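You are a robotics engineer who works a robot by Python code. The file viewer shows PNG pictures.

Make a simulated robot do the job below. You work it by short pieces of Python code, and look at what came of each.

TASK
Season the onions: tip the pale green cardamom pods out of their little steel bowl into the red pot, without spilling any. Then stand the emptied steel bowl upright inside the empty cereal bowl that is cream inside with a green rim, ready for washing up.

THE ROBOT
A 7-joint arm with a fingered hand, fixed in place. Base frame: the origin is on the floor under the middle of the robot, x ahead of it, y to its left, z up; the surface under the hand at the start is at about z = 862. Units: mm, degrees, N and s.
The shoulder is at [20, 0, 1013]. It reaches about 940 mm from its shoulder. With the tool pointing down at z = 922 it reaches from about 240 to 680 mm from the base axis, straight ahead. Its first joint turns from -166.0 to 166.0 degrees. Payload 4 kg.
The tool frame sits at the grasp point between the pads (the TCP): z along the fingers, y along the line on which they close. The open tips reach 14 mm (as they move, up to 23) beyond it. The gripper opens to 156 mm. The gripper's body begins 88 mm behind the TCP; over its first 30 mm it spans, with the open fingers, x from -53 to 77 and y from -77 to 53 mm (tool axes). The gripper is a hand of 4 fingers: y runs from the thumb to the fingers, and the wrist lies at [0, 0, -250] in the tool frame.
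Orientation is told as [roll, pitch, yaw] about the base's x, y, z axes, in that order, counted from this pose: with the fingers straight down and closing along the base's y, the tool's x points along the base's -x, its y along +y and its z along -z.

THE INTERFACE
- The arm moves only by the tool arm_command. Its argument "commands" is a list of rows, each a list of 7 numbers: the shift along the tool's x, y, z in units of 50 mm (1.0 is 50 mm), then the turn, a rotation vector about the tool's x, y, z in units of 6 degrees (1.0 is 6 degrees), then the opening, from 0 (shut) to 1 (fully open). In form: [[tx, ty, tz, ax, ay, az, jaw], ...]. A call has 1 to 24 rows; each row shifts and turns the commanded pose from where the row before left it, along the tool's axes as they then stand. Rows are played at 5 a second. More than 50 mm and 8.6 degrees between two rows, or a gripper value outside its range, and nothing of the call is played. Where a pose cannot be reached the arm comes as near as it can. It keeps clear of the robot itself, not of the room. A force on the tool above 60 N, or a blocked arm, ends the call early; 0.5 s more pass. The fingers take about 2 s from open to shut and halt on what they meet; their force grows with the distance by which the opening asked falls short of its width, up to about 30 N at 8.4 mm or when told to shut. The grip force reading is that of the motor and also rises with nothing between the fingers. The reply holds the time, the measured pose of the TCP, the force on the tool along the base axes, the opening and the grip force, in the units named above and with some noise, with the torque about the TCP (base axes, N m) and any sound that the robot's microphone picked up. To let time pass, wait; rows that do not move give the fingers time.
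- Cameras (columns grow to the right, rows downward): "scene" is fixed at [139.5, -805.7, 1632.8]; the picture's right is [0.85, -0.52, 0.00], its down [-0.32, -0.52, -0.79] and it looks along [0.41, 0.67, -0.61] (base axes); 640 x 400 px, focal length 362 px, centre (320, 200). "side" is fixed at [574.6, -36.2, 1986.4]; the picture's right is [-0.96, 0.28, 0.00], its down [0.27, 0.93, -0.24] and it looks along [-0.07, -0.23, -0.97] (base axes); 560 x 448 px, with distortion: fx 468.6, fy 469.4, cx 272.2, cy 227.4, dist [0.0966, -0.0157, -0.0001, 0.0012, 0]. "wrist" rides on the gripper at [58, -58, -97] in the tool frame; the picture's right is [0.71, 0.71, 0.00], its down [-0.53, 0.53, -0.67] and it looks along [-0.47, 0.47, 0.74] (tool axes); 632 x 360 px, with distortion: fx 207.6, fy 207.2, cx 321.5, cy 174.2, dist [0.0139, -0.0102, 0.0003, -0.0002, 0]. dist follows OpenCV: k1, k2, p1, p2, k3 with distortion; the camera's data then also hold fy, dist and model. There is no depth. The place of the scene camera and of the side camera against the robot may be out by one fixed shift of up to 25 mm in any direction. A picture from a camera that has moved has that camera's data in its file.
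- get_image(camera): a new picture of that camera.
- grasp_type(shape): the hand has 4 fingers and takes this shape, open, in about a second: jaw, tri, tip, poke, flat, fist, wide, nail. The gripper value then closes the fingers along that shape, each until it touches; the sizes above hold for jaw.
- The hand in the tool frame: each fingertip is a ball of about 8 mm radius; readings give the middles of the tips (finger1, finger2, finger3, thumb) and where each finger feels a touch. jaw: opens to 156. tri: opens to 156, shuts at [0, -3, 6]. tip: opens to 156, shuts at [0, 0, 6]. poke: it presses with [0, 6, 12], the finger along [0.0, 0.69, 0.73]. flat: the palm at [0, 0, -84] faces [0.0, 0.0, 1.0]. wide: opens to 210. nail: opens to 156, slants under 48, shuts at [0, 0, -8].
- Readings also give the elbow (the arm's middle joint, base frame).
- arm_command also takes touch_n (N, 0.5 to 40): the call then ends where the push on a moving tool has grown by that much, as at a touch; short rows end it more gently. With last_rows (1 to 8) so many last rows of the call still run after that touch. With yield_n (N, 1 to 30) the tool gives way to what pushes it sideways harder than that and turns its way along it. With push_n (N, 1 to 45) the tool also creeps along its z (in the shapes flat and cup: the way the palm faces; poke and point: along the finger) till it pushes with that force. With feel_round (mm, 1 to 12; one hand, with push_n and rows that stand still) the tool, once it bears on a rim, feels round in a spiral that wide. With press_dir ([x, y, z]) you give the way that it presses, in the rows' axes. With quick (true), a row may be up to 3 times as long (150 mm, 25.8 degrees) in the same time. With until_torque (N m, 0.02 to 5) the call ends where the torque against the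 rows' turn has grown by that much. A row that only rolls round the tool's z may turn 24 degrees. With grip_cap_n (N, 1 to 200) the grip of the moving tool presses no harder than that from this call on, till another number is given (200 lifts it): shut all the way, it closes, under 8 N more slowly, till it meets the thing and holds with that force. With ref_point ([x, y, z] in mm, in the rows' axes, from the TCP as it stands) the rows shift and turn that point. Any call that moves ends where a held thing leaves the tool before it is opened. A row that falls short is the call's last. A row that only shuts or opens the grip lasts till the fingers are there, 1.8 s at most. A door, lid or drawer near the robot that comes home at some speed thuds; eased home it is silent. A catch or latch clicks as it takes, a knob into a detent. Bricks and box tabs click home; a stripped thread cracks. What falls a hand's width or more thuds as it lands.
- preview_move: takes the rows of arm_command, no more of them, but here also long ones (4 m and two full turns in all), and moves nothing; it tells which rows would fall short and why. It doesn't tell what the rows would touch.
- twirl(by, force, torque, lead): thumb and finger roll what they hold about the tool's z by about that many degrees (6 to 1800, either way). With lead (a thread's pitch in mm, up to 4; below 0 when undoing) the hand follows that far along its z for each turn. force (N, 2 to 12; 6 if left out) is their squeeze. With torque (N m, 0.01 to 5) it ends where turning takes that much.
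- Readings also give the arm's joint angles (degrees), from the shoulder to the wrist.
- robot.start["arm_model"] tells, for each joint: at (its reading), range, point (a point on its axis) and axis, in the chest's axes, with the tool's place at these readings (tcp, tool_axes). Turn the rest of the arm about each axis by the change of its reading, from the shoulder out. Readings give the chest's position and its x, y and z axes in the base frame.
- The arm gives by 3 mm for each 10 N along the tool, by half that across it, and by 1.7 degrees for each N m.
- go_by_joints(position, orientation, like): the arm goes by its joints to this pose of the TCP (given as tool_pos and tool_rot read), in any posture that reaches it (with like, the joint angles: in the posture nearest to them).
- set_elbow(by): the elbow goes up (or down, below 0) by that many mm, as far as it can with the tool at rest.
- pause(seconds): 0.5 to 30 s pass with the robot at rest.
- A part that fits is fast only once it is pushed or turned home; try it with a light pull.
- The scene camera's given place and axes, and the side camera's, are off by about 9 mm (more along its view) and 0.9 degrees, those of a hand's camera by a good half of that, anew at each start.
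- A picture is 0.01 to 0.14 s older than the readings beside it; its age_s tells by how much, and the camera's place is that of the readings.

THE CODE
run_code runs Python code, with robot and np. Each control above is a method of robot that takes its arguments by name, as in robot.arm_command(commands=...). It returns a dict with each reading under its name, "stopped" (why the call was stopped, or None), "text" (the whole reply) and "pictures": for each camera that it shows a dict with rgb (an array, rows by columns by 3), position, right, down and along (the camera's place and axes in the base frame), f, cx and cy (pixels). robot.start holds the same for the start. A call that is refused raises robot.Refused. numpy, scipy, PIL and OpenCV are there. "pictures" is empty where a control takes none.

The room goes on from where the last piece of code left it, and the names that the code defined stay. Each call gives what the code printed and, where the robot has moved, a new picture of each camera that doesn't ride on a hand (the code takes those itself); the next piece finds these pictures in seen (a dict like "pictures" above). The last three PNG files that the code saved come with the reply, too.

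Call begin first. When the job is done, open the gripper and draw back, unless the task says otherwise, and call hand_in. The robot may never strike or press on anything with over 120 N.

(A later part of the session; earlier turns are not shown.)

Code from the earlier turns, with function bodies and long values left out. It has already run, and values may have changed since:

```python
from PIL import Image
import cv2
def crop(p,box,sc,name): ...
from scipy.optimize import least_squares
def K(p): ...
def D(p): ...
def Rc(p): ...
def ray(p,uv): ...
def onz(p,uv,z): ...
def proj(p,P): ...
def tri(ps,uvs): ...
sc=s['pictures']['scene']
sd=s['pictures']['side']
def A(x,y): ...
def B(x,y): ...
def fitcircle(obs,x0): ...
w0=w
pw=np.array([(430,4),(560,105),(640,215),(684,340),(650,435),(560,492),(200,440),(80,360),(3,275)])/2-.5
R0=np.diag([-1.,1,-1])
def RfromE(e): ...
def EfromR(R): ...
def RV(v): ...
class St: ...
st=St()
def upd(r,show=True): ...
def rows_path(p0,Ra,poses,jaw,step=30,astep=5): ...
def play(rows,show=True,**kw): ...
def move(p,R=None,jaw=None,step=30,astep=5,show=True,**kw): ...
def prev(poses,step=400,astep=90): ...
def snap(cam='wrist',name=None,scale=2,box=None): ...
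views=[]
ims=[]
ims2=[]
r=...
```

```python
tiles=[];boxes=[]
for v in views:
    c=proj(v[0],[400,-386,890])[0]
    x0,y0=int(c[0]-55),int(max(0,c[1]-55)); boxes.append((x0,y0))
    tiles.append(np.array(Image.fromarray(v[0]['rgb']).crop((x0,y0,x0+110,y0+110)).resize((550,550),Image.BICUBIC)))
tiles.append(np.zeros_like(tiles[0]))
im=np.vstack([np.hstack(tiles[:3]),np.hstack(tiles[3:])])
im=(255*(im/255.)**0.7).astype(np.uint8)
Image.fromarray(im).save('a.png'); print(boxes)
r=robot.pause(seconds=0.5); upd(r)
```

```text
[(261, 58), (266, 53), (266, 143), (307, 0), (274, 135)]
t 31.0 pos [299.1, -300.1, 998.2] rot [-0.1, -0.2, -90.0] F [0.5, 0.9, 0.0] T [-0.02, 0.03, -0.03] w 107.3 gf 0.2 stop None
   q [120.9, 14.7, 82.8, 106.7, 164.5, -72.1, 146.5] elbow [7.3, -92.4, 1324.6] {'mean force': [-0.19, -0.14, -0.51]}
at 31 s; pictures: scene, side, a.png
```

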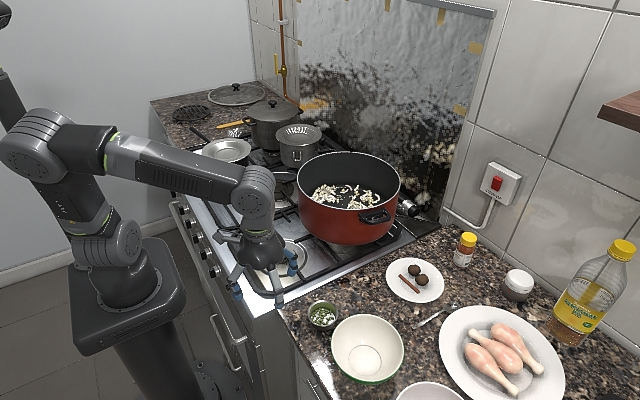

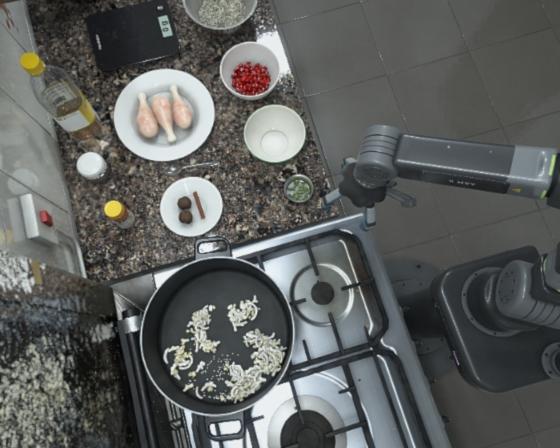

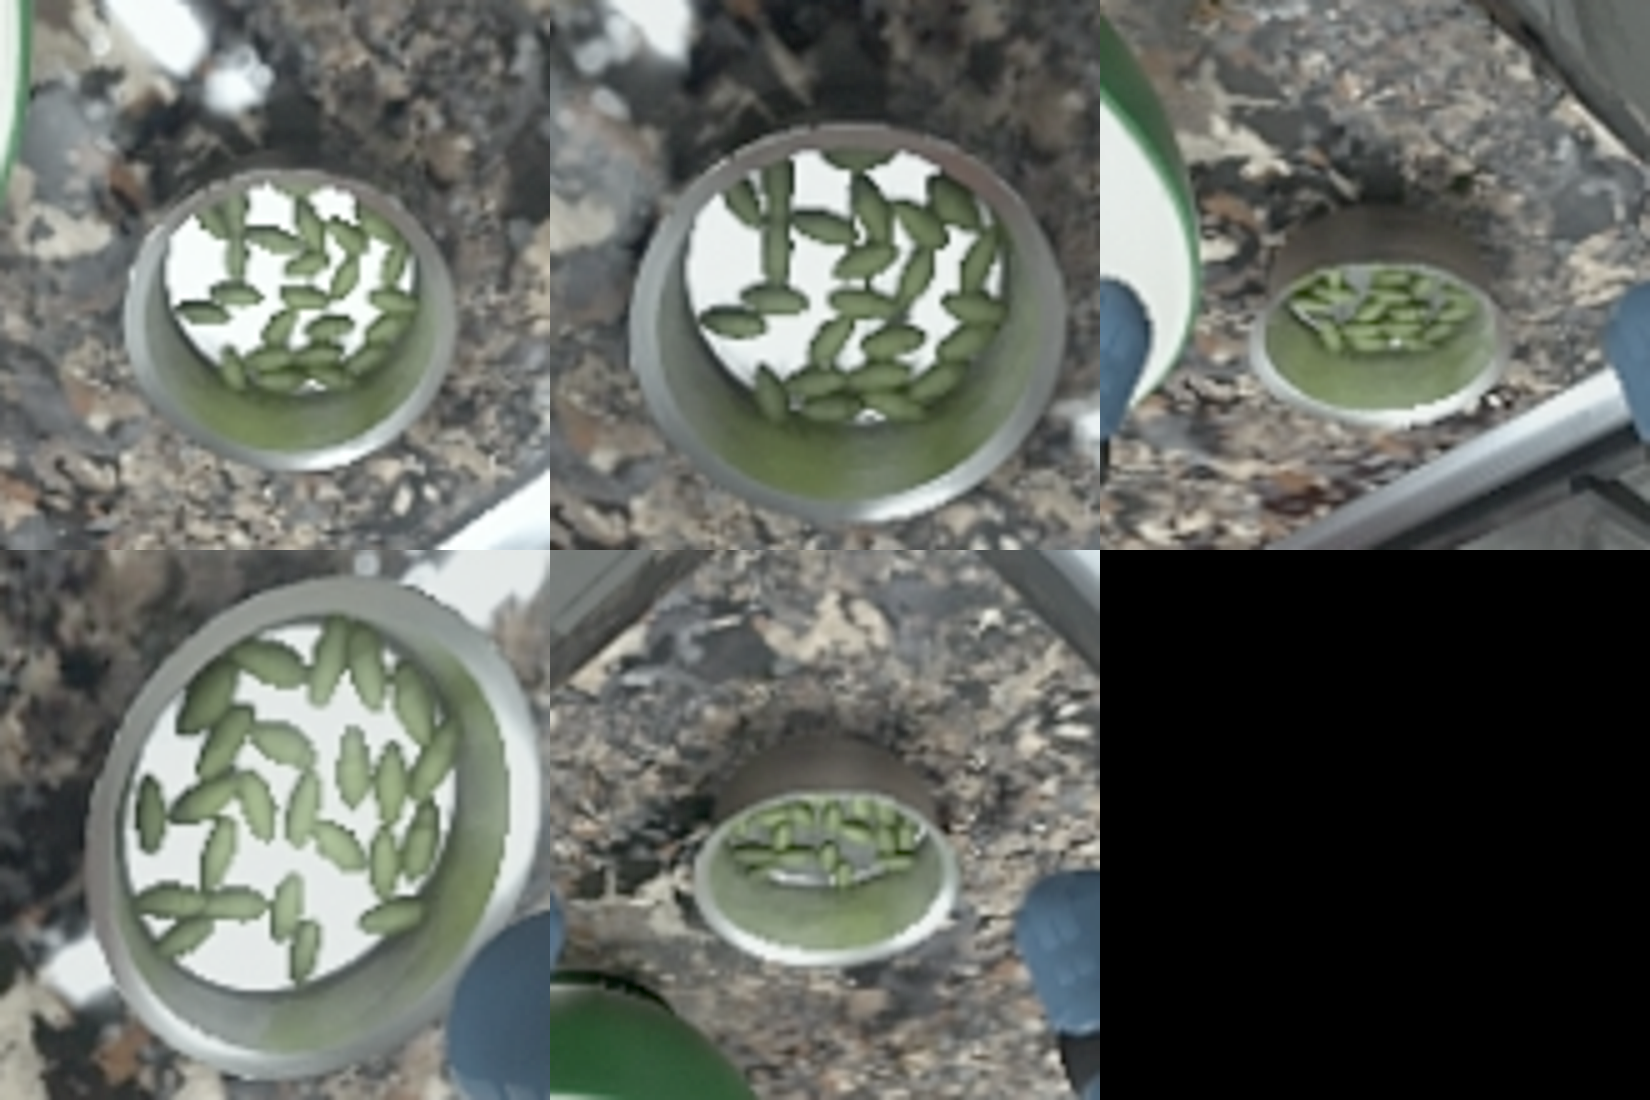

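```python
def T(i,pts):
    ox,oy=(i%3)*550,(i//3)*550
    return np.array([(boxes[i][0]+(x-ox)/5-.5,boxes[i][1]+(y-oy)/5-.5) for x,y in pts])
rim=[T(0,[(124,315),(160,220),(285,168),(410,215),(457,320),(410,425),(300,472),(175,425)]),
T(1,[(630,320),(690,190),(850,122),(1000,180),(1067,320),(1000,465),(850,523),(700,470)]),
T(2,[(1251,345),(1290,283),(1380,261),(1470,287),(1507,345),(1470,403),(1380,426),(1290,403)]),
T(3,[(86,860),(150,680),(350,573),(490,640),(545,800),(290,1080),(140,1010)]),
T(4,[(696,878),(740,812),(828,790),(915,812),(960,878),(915,945),(828,968),(740,945)])]
obs=[(views[i][0],rim[i]) for i in range(5)]
print(fitcircle(obs,[400,-386,895,36]))
bot=[T(0,[(165,265),(200,345),(300,395),(390,355)]),T(1,[(686,265),(730,370),(860,425),(980,360)]),T(2,[(1300,325),(1390,355),(1470,325)]),T(3,[(160,955),(270,992),(400,925),(458,790),(420,670),(300,618)]),T(4,[(740,872),(820,890),(900,875)])]
print(fitcircle([(views[i][0],bot[i]) for i in range(5)],[400,-386,865,30]))
crop(views[3][0],(170,90,390,250),5,'a.png')
crop(views[0][0],(0,0,300,160),4,'b.png')
```

```text
(array([ 399.2, -384.1,  914.1,   35.6]), array([-0.8, -0.2, -0.1,  0.6,  1.1,  1. ,  1. , -0.8, -1. , -1.5, -0.6, -0.1,  1.3,  1.6,  1.1, -0.2,  0.6,  1. ,  0.2, -1.7, -2.4, -0.8,  0.7,  1.1,  0.2,
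       -1.2, -1.8, -1.6,  0.2,  2.7,  0.9,  0.9,  2.2,  1.5, -0.3, -2. , -1.7, -0.6, -0.4]))
(array([ 397.6, -384.5,  894. ,   28.8]), array([ 0. , -2.3,  0.1,  0.8, -0.5, -1.3,  0.4,  0.7,  1.3,  1.2,  0.2,  2.1,  1.5,  1.2,  0.6, -1.2, -2.2,  1.1, -3.7, -0.2]))
at 31 s; pictures: a.png, b.png
```

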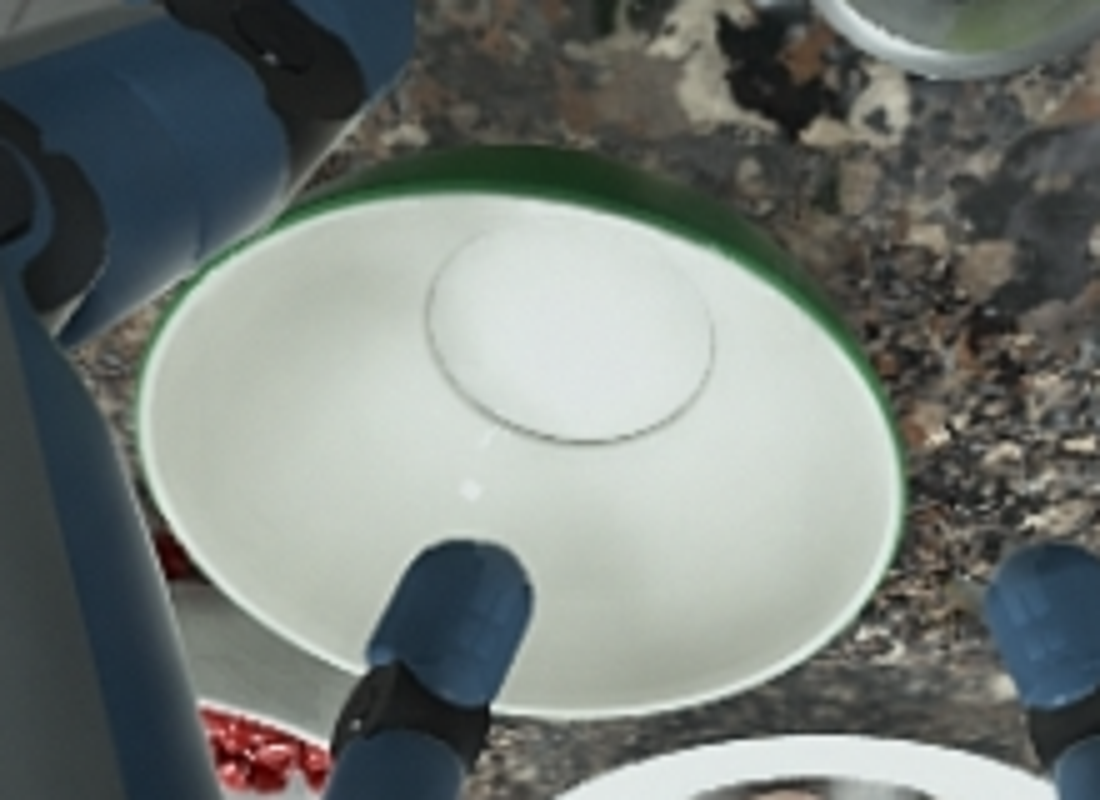

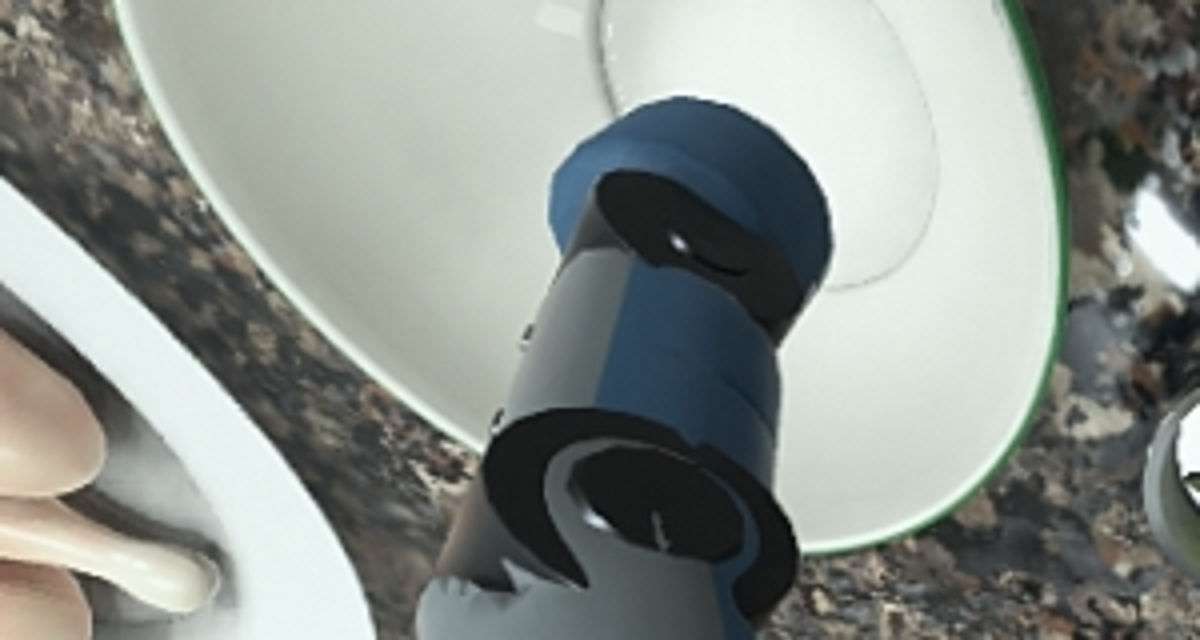

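```python
def ortho(p,z,x0=300,x1=600,y0=-560,y1=-260,res=0.5):
    xs=np.arange(x0,x1,res);ys=np.arange(y0,y1,res)
    X,Y=np.meshgrid(xs,ys);P=np.c_[X.ravel(),Y.ravel(),np.full(X.size,z)]
    uv=proj(p,P).astype(np.float32).reshape(X.shape+(2,))
    return cv2.remap(p['rgb'],uv[...,0],uv[...,1],cv2.INTER_CUBIC),uv
O=[ortho(v[0],880) for v in views]+[ortho(sd,866,315,615,-545,-245)]
Image.fromarray(np.vstack([np.hstack([o[0] for o in O[:3]]),np.hstack([o[0] for o in O[3:]])])).save('a.png')
G=[cv2.GaussianBlur(cv2.cvtColor(o[0],cv2.COLOR_RGB2GRAY),(0,0),1.5).astype(np.float32) for o in O]
M=[]
h=24;S=30
for i in range(5):
  for j in range(i+1,5):
    n=0
    for y in range(60,540,20):
      for x in range(60,540,20):
        wx,wy=300+x*.5,-560+y*.5
        if wx<345 or wy>-315 or np.hypot(wx-399,wy+384)<50: continue
        a=G[i][y-h:y+h,x-h:x+h]
        if a.std()<10 or a.min()==0 or a.mean()>150: continue
        m=cv2.matchTemplate(G[j][y-h-S:y+h+S,x-h-S:x+h+S],a,cv2.TM_CCOEFF_NORMED)
        _,mx,_,l=cv2.minMaxLoc(m)
        if mx>0.82 and 0<l[0]<2*S and 0<l[1]<2*S:
            M.append((i,j,O[i][1][y,x],O[j][1][y+l[1]-S,x+l[0]-S],(l[0]-S)*.5,(l[1]-S)*.5));n+=1
    if n: print(i,j,n,np.median([m[4:] for m in M[-n:]],axis=0))
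```

```text
0 1 153 [1.  0.5]
0 2 73 [4.5 1. ]
0 3 78 [ 1. -5.]
0 4 88 [ 0. -8.]
1 2 66 [3.5 0.5]
1 3 75 [ 0.5 -5.5]
1 4 59 [-1.  -8.5]
2 3 31 [-3. -6.]
2 4 54 [-3.5 -9. ]
3 4 105 [-1.5 -2.5]
at 31 s; pictures: a.png
```

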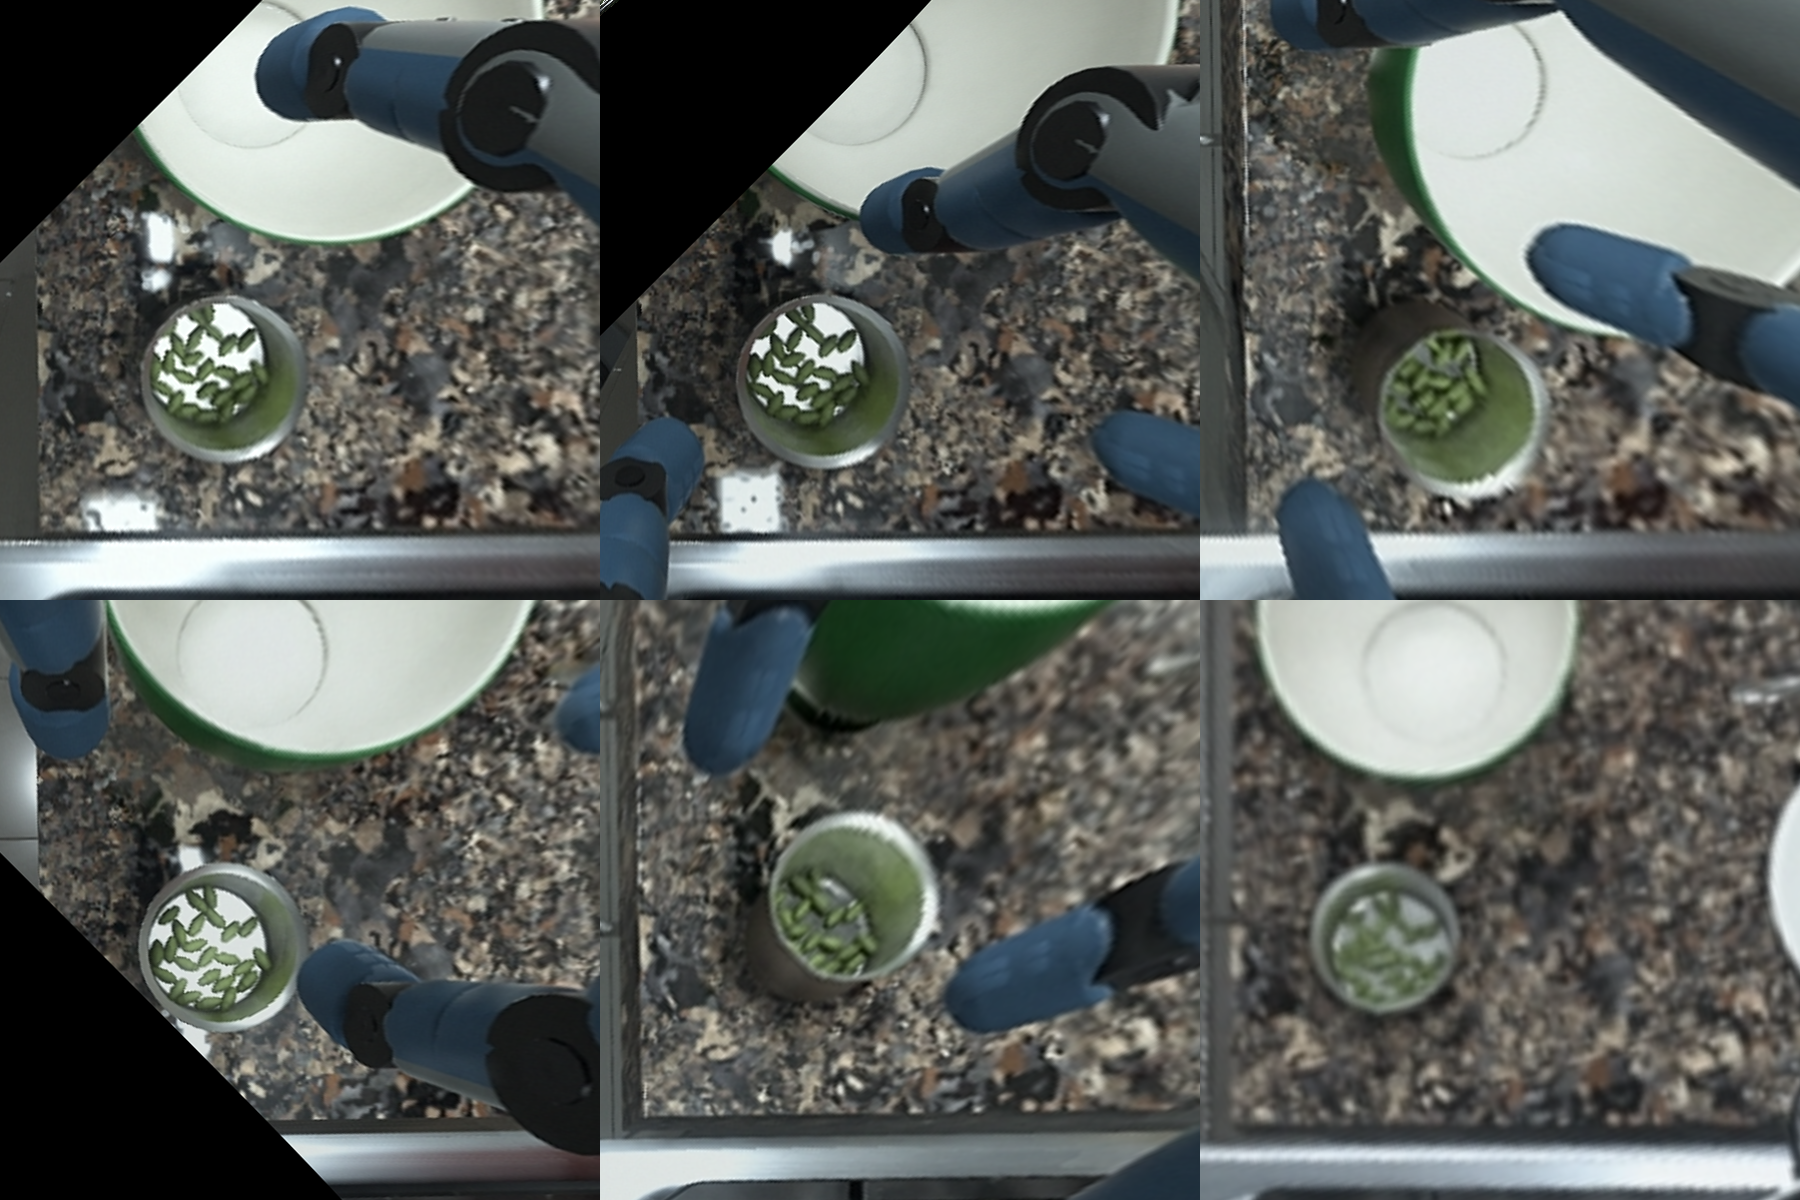

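```python
def corr(p,c,dv=np.zeros(3)):
    R=Rc(p); R2=RV(c[3:6])@R
    q=dict(p); q['position']=p['position']+c[:3]@R+dv; q['right'],q['down'],q['along']=R2
    return q
pairs={}
for m in M: pairs.setdefault(m[:2],[]).append(np.r_[m[2],m[3]])
pairs={k:np.array(v) for k,v in pairs.items()}
def A3(x,y): return (170+x/5-.5,90+y/5-.5)
def B0(x,y): return (x/4-.5,y/4-.5)
crim=[(3,[A3(*q) for q in [(135,420),(200,272),(480,183),(760,268),(908,480),(800,665),(580,720),(250,620)]]),(0,[B0(*q) for q in [(112,10),(200,205),(400,405),(830,556),(1010,460),(1070,240),(1030,30)]])]
cbot=[(3,[A3(*q) for q in [(428,320),(480,405),(585,443),(680,410),(715,345),(460,250)]]),(0,[B0(*q) for q in [(598,30),(610,95),(840,289),(915,245),(938,160),(900,30)]])]
def res(x):
    c=x[:6];z=x[6];dv=x[7:22].reshape(5,3)
    V=[corr(views[i][0],c,dv[i]) for i in range(5)]
    out=[c[:3]/4,c[3:]/0.5,dv.ravel()/0.7]
    for (i,j),a in pairs.items():
        out.append(((onz(V[i],a[:,:2],z)-onz(V[j],a[:,2:],z))[:,:2]).ravel()/1.5)
    for k,ob in enumerate([list(enumerate(rim)),list(enumerate(bot)),crim,cbot]):
        cc=x[22+4*k:26+4*k]
        for i,uv in ob:
            out.append((np.linalg.norm(onz(V[i],uv,cc[2])[:,:2]-cc[:2],axis=1)-cc[3])/0.7)
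    return np.concatenate(out)
x0=np.r_[np.zeros(6),880,np.zeros(15),[399,-384,914,35],[399,-384,885,29],[418,-524,945,75],[418,-524,890,35]]
sol=least_squares(res,x0,loss='soft_l1')
x=sol.x; CAL=x[:6].copy()
print(np.round(x[:6],2).tolist(),x[6]);print(x[7:22].reshape(5,3));print(x[22:].reshape(4,4)); print(np.std(sol.fun))
cov=np.linalg.inv(sol.jac.T@sol.jac); print(np.sqrt(np.diag(cov)))
print(fitcircle([(corr(w0,CAL),pw)],[662,-100,1035,150]))
for z in (1030,1040,1050):
    P=onz(corr(w0,CAL),pw,z); r_=least_squares(lambda c:np.linalg.norm(P[:,:2]-c[:2],axis=1)-c[2],[660,-100,150]); print(z,r_.x)
```

```text
[-1.89, -0.32, -0.05, 0.04, -0.59, 0.34] 888.5006481624666
[[ 0.2 -0.3 -0.3]
 [-0.6 -0.4 -0.1]
 [ 0.3  1.5  0.2]
 [-1.2  1.5 -0.5]
 [ 1.  -1.4  1.1]]
[[ 398.  -384.2  916.    35.3]
 [ 395.9 -384.6  896.4   28.6]
 [ 417.9 -517.7  956.5   73.6]
 [ 418.1 -518.2  897.3   34.1]]
1.3110487626696967
[1.4 2.9 3.2 0.1 0.3 0.3 4.4 0.5 0.6 0.5 0.7 0.6 0.5 0.7 1.3 0.5 1.5 1.8 0.5 1.4 1.8 0.5 1.2 1.1 4.3 0.3 1.3 1.2 4.5 0.5 1.9 1.9 4.4 0.9 1.9 1.8 4.8 0.5]
(array([ 472.3, -109.2, 1190.6,    0. ]), array([ 0.,  0., -0.,  0., -0., -0., -0., -0., -0.]))
1030 [ 676.1 -101.6  160.6]
1040 [ 663.4 -102.1  150.6]
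1050 [ 650.7 -102.5  140.6]
at 31 s; pictures: none, as the robot has not moved
```

```python
st.pc=st.p.copy(); st.Rc=st.R.copy()
def path(poses,jaw=None,step=30,astep=5,show=True,still=0,**kw):
    if jaw is not None: st.jaw=jaw
    rows=rows_path(st.pc,st.Rc,poses,st.jaw,step,astep)+[[0,0,0,0,0,0,float(st.jaw)]]*still
    r=play(rows,show,**kw)
    if r['stopped']: st.pc,st.Rc=st.p.copy(),st.R.copy()
    else: st.pc,st.Rc=np.array(poses[-1][0],float),poses[-1][1]
    return r
def move(p,R=None,jaw=None,**kw):
    return path([(p,st.Rc if R is None else R)],jaw,**kw)
def prev(poses,step=400,astep=90):
    r=robot.preview_move(commands=rows_path(st.pc,st.Rc,poses,st.jaw,step,astep)); print(r['text']); return r
Rg=RfromE([0,0,53.5])
move([380,-380,1030],RfromE([0,0,-20]),astep=7)
move([398,-384,1010],Rg,jaw=0.6,astep=7)
move([398,-384,960],Rg,step=15,still=2)
v=snap('wrist'); views.append((v,st.p.copy(),st.R.copy()))
def circ(c,r,z,n=60):
    a=np.linspace(0,2*np.pi,n); return np.c_[c[0]+r*np.cos(a),c[1]+r*np.sin(a),np.full(n,z)]
def overlay(p,sets,name,scale=3,box=None,gam=1.0):
    box=box or (0,0,p['rgb'].shape[1],p['rgb'].shape[0])
    im=Image.fromarray(p['rgb']).crop(box); im=np.array(im.resize((int(im.width*scale),int(im.height*scale)),Image.BICUBIC))
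    im=(255*(im/255.)**gam).astype(np.uint8)
    for P in sets:
        for u in (proj(p,P)+.5-box[:2])*scale:
            if np.all(np.abs(u)<1e4): cv2.circle(im,(int(u[0]),int(u[1])),2,(255,0,0),-1)
    Image.fromarray(im).save(name)
tipsW=lambda: st.p+np.array(st.r['fingertips'])@st.R.T
overlay(corr(v,CAL),[circ((398,-384.2),35.3,916),circ((418,-517.7),73.6,956.5),tipsW()],'a.png',4,(170,30,480,290))
```

```text
t 33.7 pos [380.9, -380.0, 1031.8] rot [0.0, 0.1, -20.0] F [-0.3, -0.1, -0.2] T [0.0, 0.01, 0.01] w 107.3 gf 0.1 stop None
   q [92.4, 45.5, 80.3, 76.2, 135.2, -93.0, 91.0] elbow [46.6, -238.6, 1236.2] {"joints allow a turn about the tool's z of": [90.0, -270.0]}
t 36.3 pos [399.7, -384.3, 1012.2] rot [0.2, 0.1, 53.4] F [-0.5, 0.4, -0.4] T [0.04, 0.0, 0.02] w 93.0 gf 0.1 stop None
   q [89.7, 56.4, 89.1, 74.4, 122.7, -98.0, 23.5] elbow [59.8, -272.5, 1193.8] {"joints allow a turn about the tool's z of": [160.0, -200.0]}
t 37.7 pos [398.5, -384.7, 961.0] rot [0.2, 0.1, 53.1] F [0.6, 0.2, -0.4] T [0.0, -0.01, 0.04] w 93.0 gf 0.0 stop None
   q [91.5, 59.1, 86.7, 80.4, 121.0, -92.4, 25.4] elbow [51.3, -282.9, 1182.0] {'mean force': [-0.42, 0.2, -0.28], "joints allow a turn about the tool's z of": [160.0, -200.0]}
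at 38 s; pictures: scene, side, a.png
```

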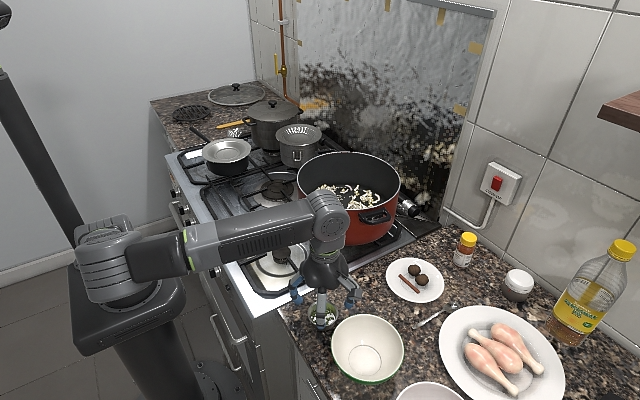

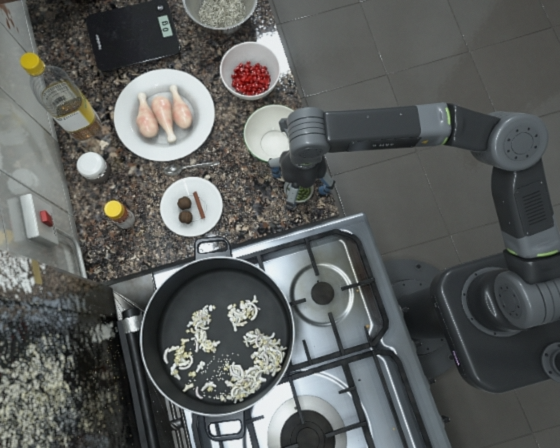

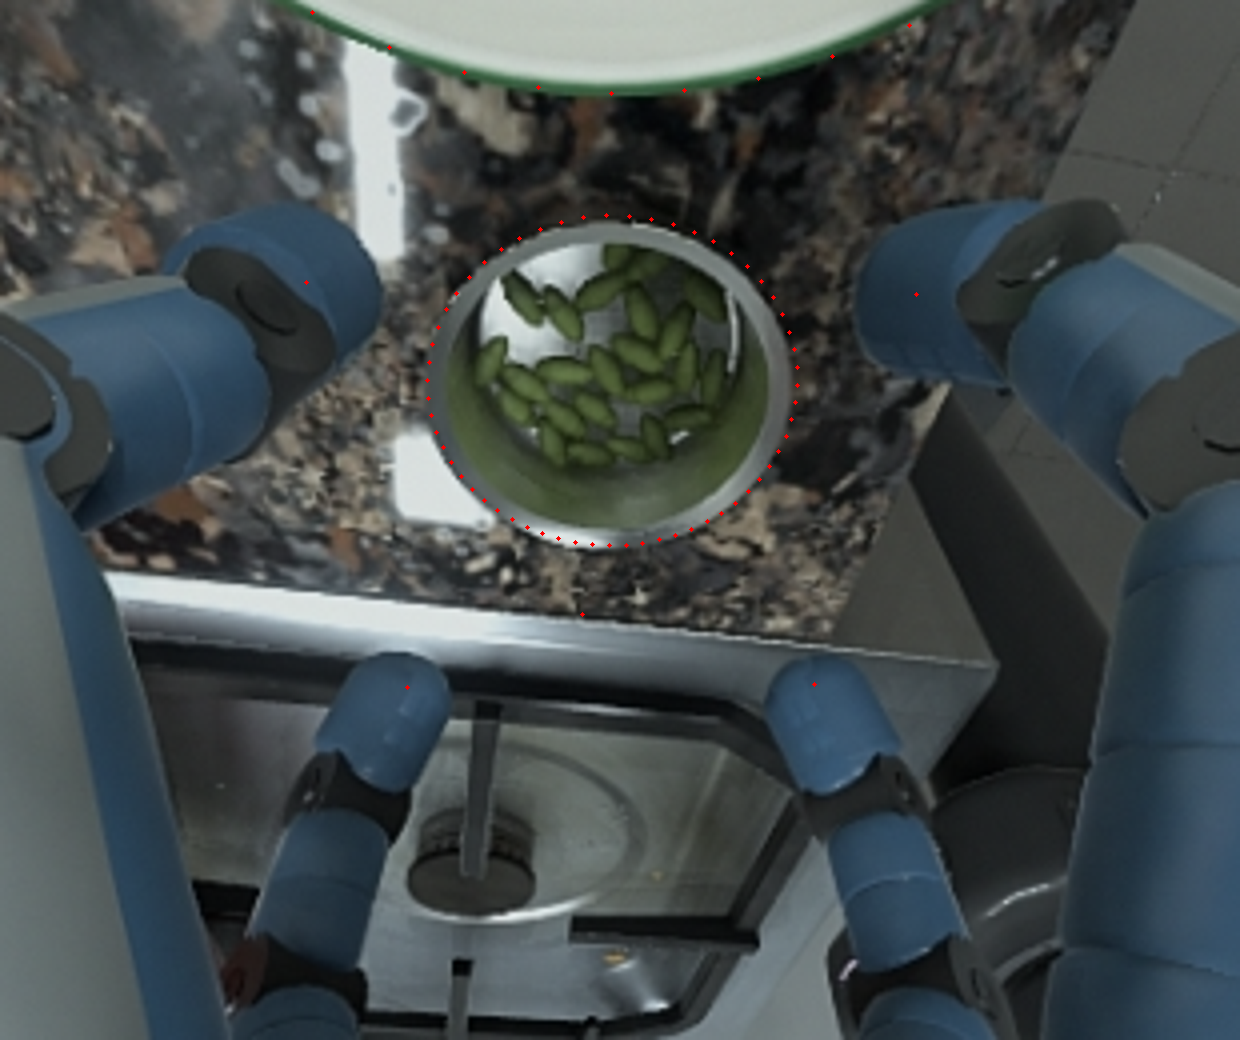

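```python
move([398,-383.5,925],Rg,step=12,touch_n=3)
v=snap('wrist')
overlay(corr(v,CAL),[circ((398,-384.2),35.3,916),tipsW()],'a.png',3,(130,0,520,300))
if not st.r['stopped']:
    move([398,-383.5,893],Rg,step=2,touch_n=2.5)
    print(st.r['text'])
    v=snap('wrist')
    overlay(corr(v,CAL),[circ((398,-384.2),35.3,916),tipsW()],'b.png',3,(130,0,520,300))
```

```text
t 39.6 pos [399.0, -385.4, 926.1] rot [0.2, 0.1, 53.1] F [0.9, -0.2, -0.1] T [-0.01, 0.01, 0.01] w 93.0 gf 0.1 stop None
   q [92.0, 60.9, 84.6, 83.6, 119.5, -88.6, 26.6] elbow [49.4, -289.5, 1168.1] {"joints allow a turn about the tool's z of": [160.0, -200.0]}
t 43.1 pos [399.1, -384.4, 899.8] rot [0.2, 0.1, 53.1] F [0.6, -0.4, 0.4] T [0.05, -0.01, 0.01] w 92.9 gf 0.0 stop stopped in row 15: the force on the tool changed by as much as was asked; the commanded pose now lies on the row's line, as far along as the tool got
   q [92.4, 63.1, 83.7, 85.6, 117.4, -86.6, 27.7] elbow [44.0, -292.0, 1158.7] {'touch': [None, None, [-56.5, -3.8, 14.9], None], "joints allow a turn about the tool's z of": [170.0, -200.0], 'stopped in row 15': "the force on the tool changed by as much as was asked; the commanded pose now lies on the row's line, as far along as the tool got"}
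time: 43.1
tool_pos: [399.1, -384.4, 899.8]
tool_rot: [0.2, 0.1, 53.1]
wrist_force: [0.6, -0.4, 0.4]
ft_torque: [0.05, -0.01, 0.01]
grip_width: 92.9
gripper_force: 0.0
shape: jaw
fingertips: [[54.4, 0.0, 5.9], [-0.3, 54.5, 5.9], [-54.1, 0.2, 6.1], [0.2, -55.4, 5.6]]
touch: [-, -, [-56.5, -3.8, 14.9], -]
joint angles: [92.4, 63.1, 83.7, 85.6, 117.4, -86.6, 27.7]
elbow: [44.0, -292.0, 1158.7]
joints allow a turn about the tool's z of: [170.0, -200.0]
chest position: [-0.2, -0.6, 1013.2]
chest axes: [[1.0, 0.0, 0.0], [0.0, 1.0, 0.0], [0.0, 0.0, 1.0]]
stopped in row 15: the force on the tool changed by as much as was asked; the commanded pose now lies on the row's line, as far along as the tool got
time: 43.1
tool_pos: [399.1, -384.4, 899.8]
tool_rot: [0.2, 0.1, 53.1]
wrist_force: [0.6, -0.4, 0.4]
ft_torque: [0.05, -0.01, 0.01]
grip_width: 92.9
gripper_force: 0.0
shape: jaw
fingertips: [[54.4, 0.0, 5.9], [-0.3, 54.5, 5.9], [-54.1, 0.2, 6.1], [0.2, -55.4, 5.6]]
touch: [-, -, [-56.5, -3.8, 14.9], -]
joint angles: [92.4, 63.1, 83.7, 85.6, 117.4, -86.6, 27.7]
elbow: [44.0, -292.0, 1158.7]
joints allow a turn about the tool's z of: [170.0, -200.0]
chest position: [-0.2, -0.6, 1013.2]
chest axes: [[1.0, 0.0, 0.0], [0.0, 1.0, 0.0], [0.0, 0.0, 1.0]]
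stopped in row 15: the force on the tool changed by as much as was asked; the commanded pose now lies on the row's line, as far along as the tool got
at 43 s; pictures: scene, side, a.png, b.png
```

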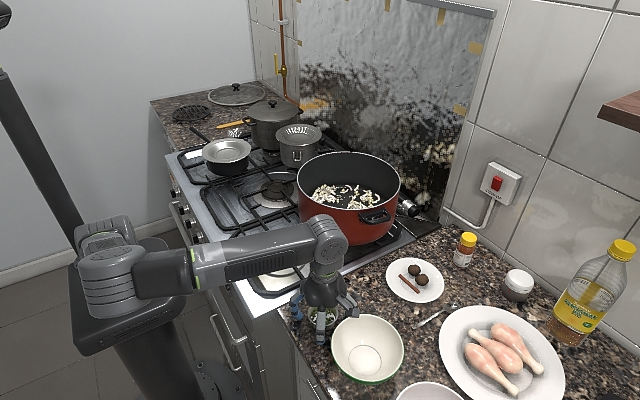

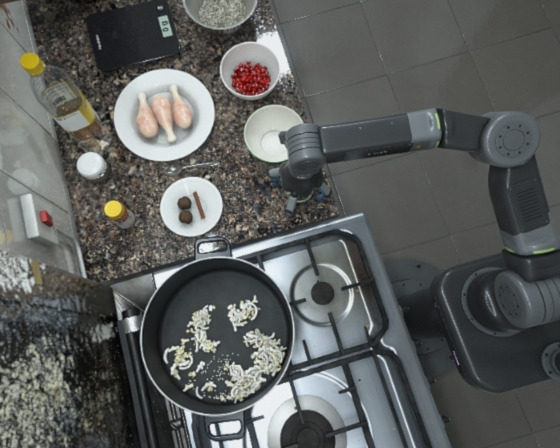

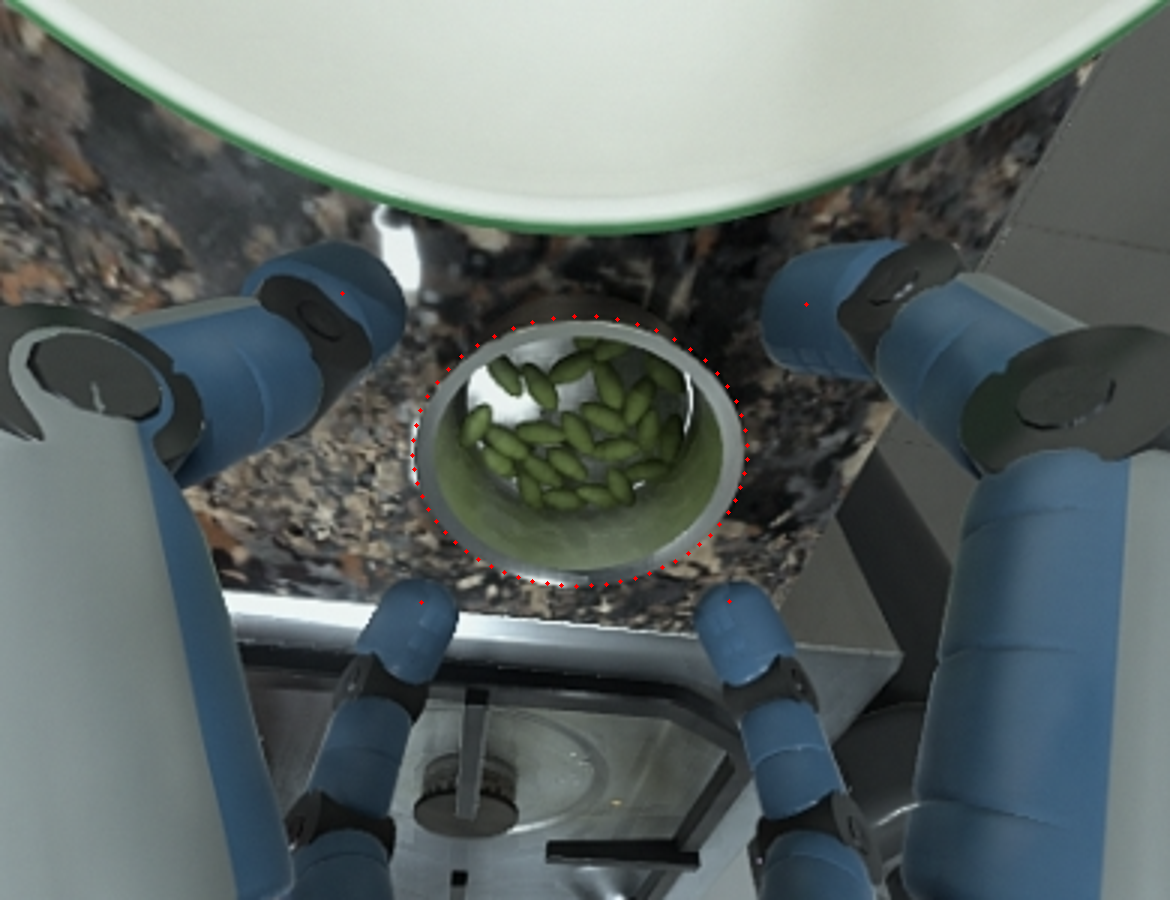

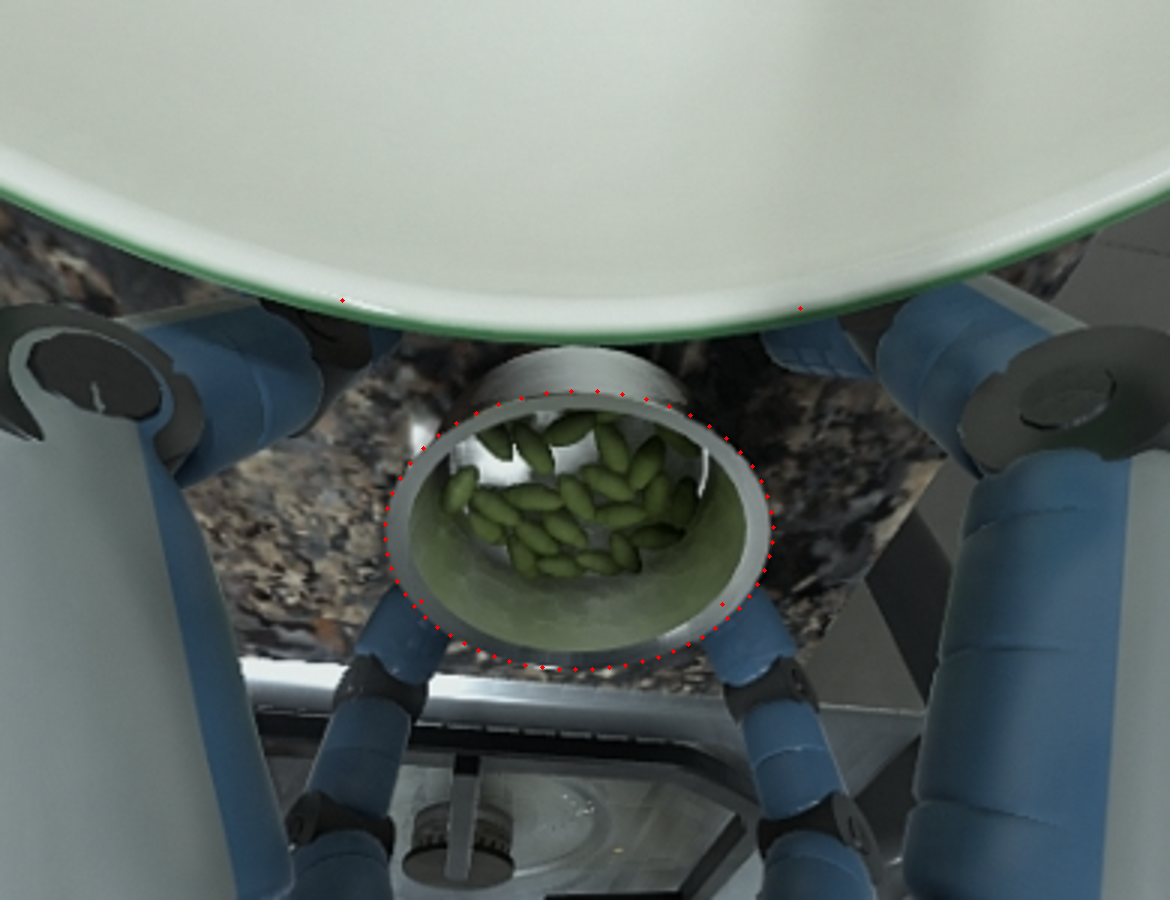

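```python
CAL[:3]+=Rc(v)@np.array([0,0,-3.0])
move([398.2,-384.2,912],Rg,step=6,still=3)
move(st.pc,Rg,jaw=0.52,still=1)
st.jaw=0.0
r=play([[0,0,0,0,0,0,0.0]]*4,grip_cap_n=12)
print(r['text'])
v=snap('wrist')
overlay(corr(v,CAL),[circ((398,-384.2),35.3,913),tipsW()],'b.png',3,(130,0,520,300))
```

```text
t 44.4 pos [398.7, -383.5, 913.3] rot [-0.3, 0.1, 53.6] F [0.7, 0.0, -0.6] T [-0.01, 0.02, -0.02] w 93.0 gf 0.0 stop None
   q [92.7, 62.2, 84.6, 85.4, 118.0, -87.1, 27.0] elbow [42.3, -292.5, 1161.4] {'mean force': [0.08, 0.17, 0.36], "joints allow a turn about the tool's z of": [170.0, -200.0]}
t 45.6 pos [398.7, -383.5, 913.1] rot [-0.3, 0.0, 53.6] F [0.0, -0.8, 0.8] T [-0.03, 0.02, -0.01] w 80.9 gf 0.0 stop None
   q [92.7, 62.2, 84.6, 85.4, 118.0, -87.1, 27.0] elbow [42.3, -292.5, 1161.4] {'mean force': [0.05, -0.17, 0.06], "joints allow a turn about the tool's z of": [170.0, -200.0]}
t 47.2 pos [398.7, -383.5, 912.9] rot [-0.3, 0.0, 53.6] F [0.3, -0.3, -0.8] T [-0.01, -0.03, -0.01] w 60.2 gf 12.1 stop None
   q [92.7, 62.2, 84.6, 85.4, 118.0, -87.1, 27.0] elbow [42.3, -292.5, 1161.4] {'mean force': [0.11, -0.09, -0.14], 'touch': [[32.6, -1.6, 4.8], [0.4, 32.9, 5.0], [-32.5, 0.9, 4.9], [1.0, -32.8, 0.4]], "joints allow a turn about the tool's z of": [170.0, -200.0]}
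time: 47.2
tool_pos: [398.7, -383.5, 912.9]
tool_rot: [-0.3, 0.0, 53.6]
wrist_force: [0.3, -0.3, -0.8]
mean force: [0.11, -0.09, -0.14]
ft_torque: [-0.01, -0.03, -0.01]
grip_width: 60.2
gripper_force: 12.1
shape: jaw
fingertips: [[38.3, 0.0, 5.3], [0.3, 37.5, 6.0], [-37.2, 0.1, 5.6], [-0.3, -35.5, 5.3]]
touch: [[32.6, -1.6, 4.8], [0.4, 32.9, 5.0], [-32.5, 0.9, 4.9], [1.0, -32.8, 0.4]]
joint angles: [92.7, 62.2, 84.6, 85.4, 118.0, -87.1, 27.0]
elbow: [42.3, -292.5, 1161.4]
joints allow a turn about the tool's z of: [170.0, -200.0]
chest position: [-0.2, -0.6, 1013.2]
chest axes: [[1.0, 0.0, 0.0], [0.0, 1.0, 0.0], [0.0, 0.0, 1.0]]
at 47 s; pictures: scene, side, b.png
```

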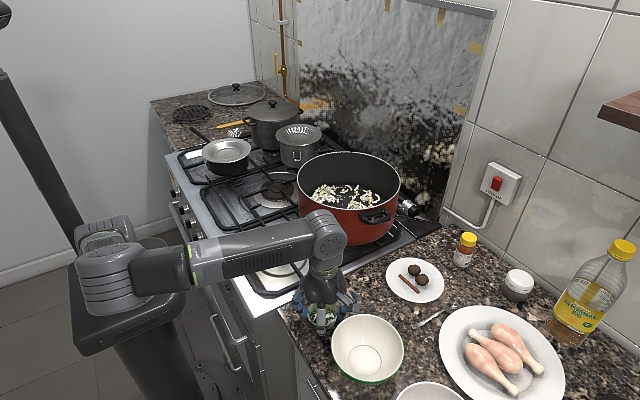

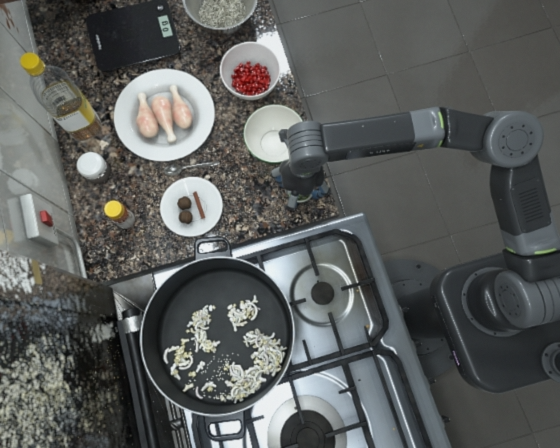

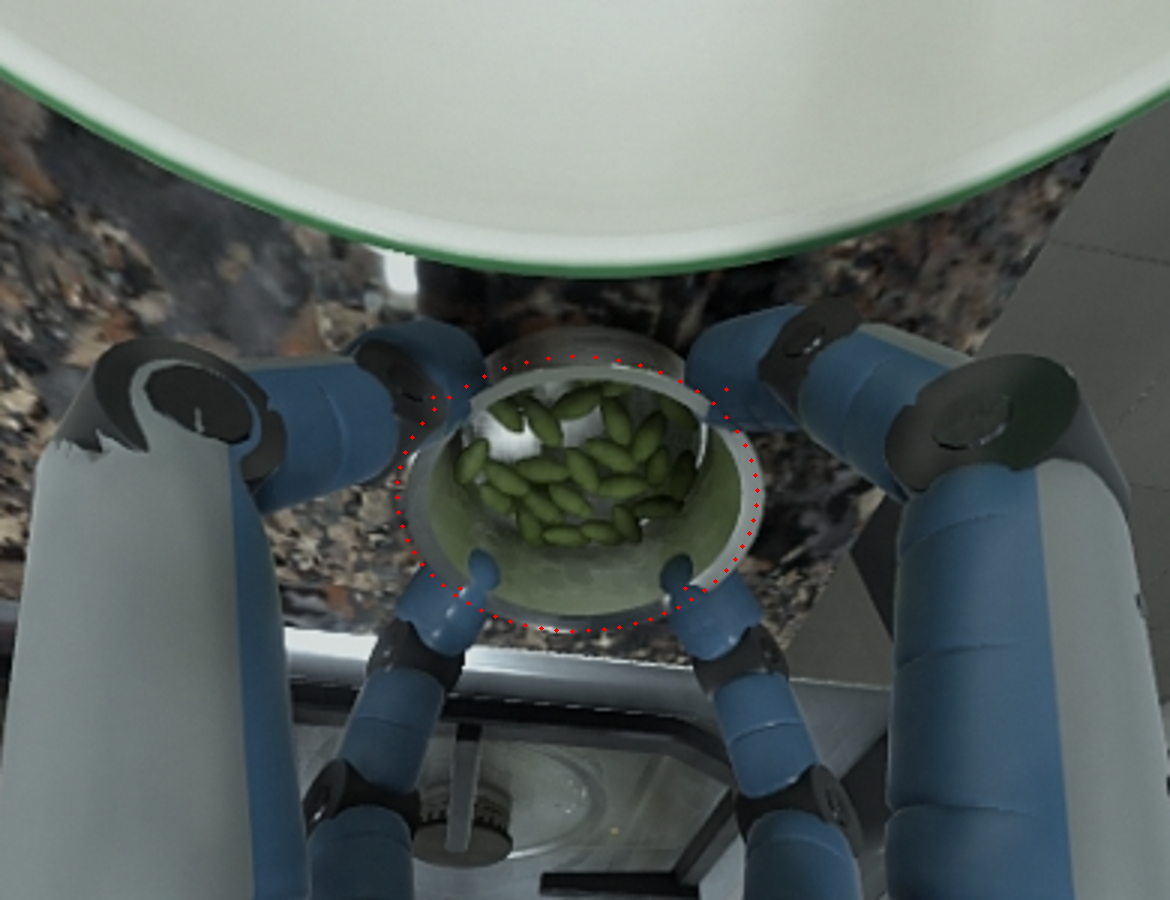

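```python
move([398.2,-384.2,928],Rg,step=4,still=3)
print(st.r['fingertips'])
v1=snap('wrist')
move([398.2,-384.2,1010],Rg,step=10,still=3)
print(st.r['fingertips'])
v2=snap('wrist')
im=np.hstack([q['rgb'][80:250,200:450] for q in (v,v1,v2)])
Image.fromarray(im).resize((1875,425),Image.BICUBIC).save('a.png')
PC=np.array([662,-103.]);PZ=1037;PR=151
def pourR(az,phi):
    Rv=RfromE([0,0,az+135]); a=np.radians(az); d=np.array([np.cos(a),np.sin(a),0])
    ax=np.cross([0,0,-1.],d)
    return RV(ax*phi)@Rv,d
LIP=np.array([-35/2**.5,35/2**.5,0])
def pourpose(az,phi,off=10,clear=25):
    R,d=pourR(az,phi)
    a=np.linspace(0,2*np.pi,180); rimP=np.c_[PC[0]+PR*np.cos(a),PC[1]+PR*np.sin(a),np.full(180,PZ)]
    body=[(-10,48),(-50,72),(-90,55),(-110,55),(-135,52),(-160,42),(-185,42),(-215,48),(-250,58)]
    zs=np.linspace(-250,-10,40); rs=np.interp(zs,[b[0] for b in body][::-1],[b[1] for b in body][::-1])
    for z in np.arange(1300,1040,-2.):
        p=np.r_[PC+off*d[:2],z]-R@LIP
        C=p+np.outer(zs,R[:,2])
        dist=np.min(np.linalg.norm(C[:,None]-rimP[None],axis=2)-rs[:,None])
        if dist<clear: break
    return p,R
for phi in (0,30,60,75,90,100,110,120,130):
    p,R=pourpose(-45,phi); print(phi,p,'lip',p+R@LIP,'wrist',p-250*R[:,2],EfromR(R))
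prev([([398,-384,1120],Rg),([640,-110,1120],pourR(-45,0)[0])]+[pourpose(-45,f) for f in (30,60,90,110,130)])
print(tri([sc,seen['side']],[(299,131),(215,440)]))
```

```text
t 48.7 pos [397.5, -383.9, 929.7] rot [-0.3, 0.0, 53.6] F [-0.1, -0.4, -0.3] T [0.01, 0.01, -0.02] w 60.2 gf 12.0 stop None
   q [92.9, 61.1, 85.5, 84.3, 119.1, -88.6, 26.4] elbow [42.3, -286.1, 1168.3] {'mean force': [0.21, -0.05, -0.08], 'touch': [[32.1, 0.3, 4.6], [-0.4, 33.1, 4.9], [-30.6, 0.5, 5.0], [1.2, -31.2, 5.0]], "joints allow a turn about the tool's z of": [160.0, -200.0]}
[[38.3, 0.0, 5.3], [1.7, 38.5, 5.8], [-37.2, 0.1, 5.6], [-0.3, -35.5, 5.3]]
t 51.2 pos [397.3, -382.6, 1010.4] rot [-0.3, 0.0, 53.6] F [0.5, 0.4, -0.1] T [0.03, 0.0, -0.01] w 60.5 gf 11.5 stop None
   q [90.7, 55.6, 88.7, 75.7, 123.6, -96.7, 23.0] elbow [55.7, -269.7, 1195.0] {'mean force': [-0.32, -0.08, -0.34], 'touch': [[32.2, -0.3, 4.6], [-0.6, 33.7, 5.2], [-31.0, 1.0, 4.5], [1.6, -31.4, 5.1]], "joints allow a turn about the tool's z of": [160.0, -200.0]}
[[38.2, -0.3, 5.7], [-0.2, 37.6, 6.0], [-37.2, 0.1, 5.6], [-0.3, -35.5, 5.3]]
0 [ 693.8 -134.8 1042. ] lip [ 669.1 -110.1 1042. ] wrist [ 693.8 -134.8 1292. ] [ 0.  0. 90.]
30 [ 690.5 -131.5 1059.5] lip [ 669.1 -110.1 1042. ] wrist [ 602.1  -43.1 1276. ] [-22.2  20.7  85.9]
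60 [ 681.4 -122.4 1072.3] lip [ 669.1 -110.1 1042. ] wrist [ 528.4   30.6 1197.3] [-50.8  37.8  71.6]
75 [ 675.5 -116.5 1075.8] lip [ 669.1 -110.1 1042. ] wrist [ 504.7   54.3 1140.5] [-69.2  43.1  59.5]
90 [ 669.1 -110.1 1109. ] lip [ 669.1 -110.1 1074. ] wrist [ 492.3   66.7 1109. ] [-90.  45.  45.]
100 [ 664.8 -105.8 1132.5] lip [ 669.1 -110.1 1098. ] wrist [ 490.7   68.3 1089.1] [-104.    44.1   35.1]
110 [ 660.6 -101.6 1162.9] lip [ 669.1 -110.1 1130. ] wrist [ 494.5   64.5 1077.4] [-117.2   41.6   26.1]
120 [ 656.7  -97.7 1204.3] lip [ 669.1 -110.1 1174. ] wrist [ 503.6   55.4 1079.3] [-129.2   37.8   18.4]
130 [ 653.2  -94.2 1260.8] lip [ 669.1 -110.1 1234. ] wrist [ 517.7   41.3 1100.1] [-139.9   32.8   12.3]
would fall short: row 2, 3 (row 2: joint 6 at its end (1 is at the shoulder); short by 64.0 mm and 7.0 degrees; another posture of the arm reaches the last pose)
fingertips at the last pose, as now bent (base frame): [[622.0, -102.0, 1286.0], [647.0, -127.0, 1245.0], [684.0, -89.0, 1246.0], [660.0, -66.0, 1285.0]]
(array([ 675. ,  110.4, 1095.7]), [array([13.7, -1.7]), array([25.3,  4. ])])
at 51 s; pictures: scene, side, a.png
```

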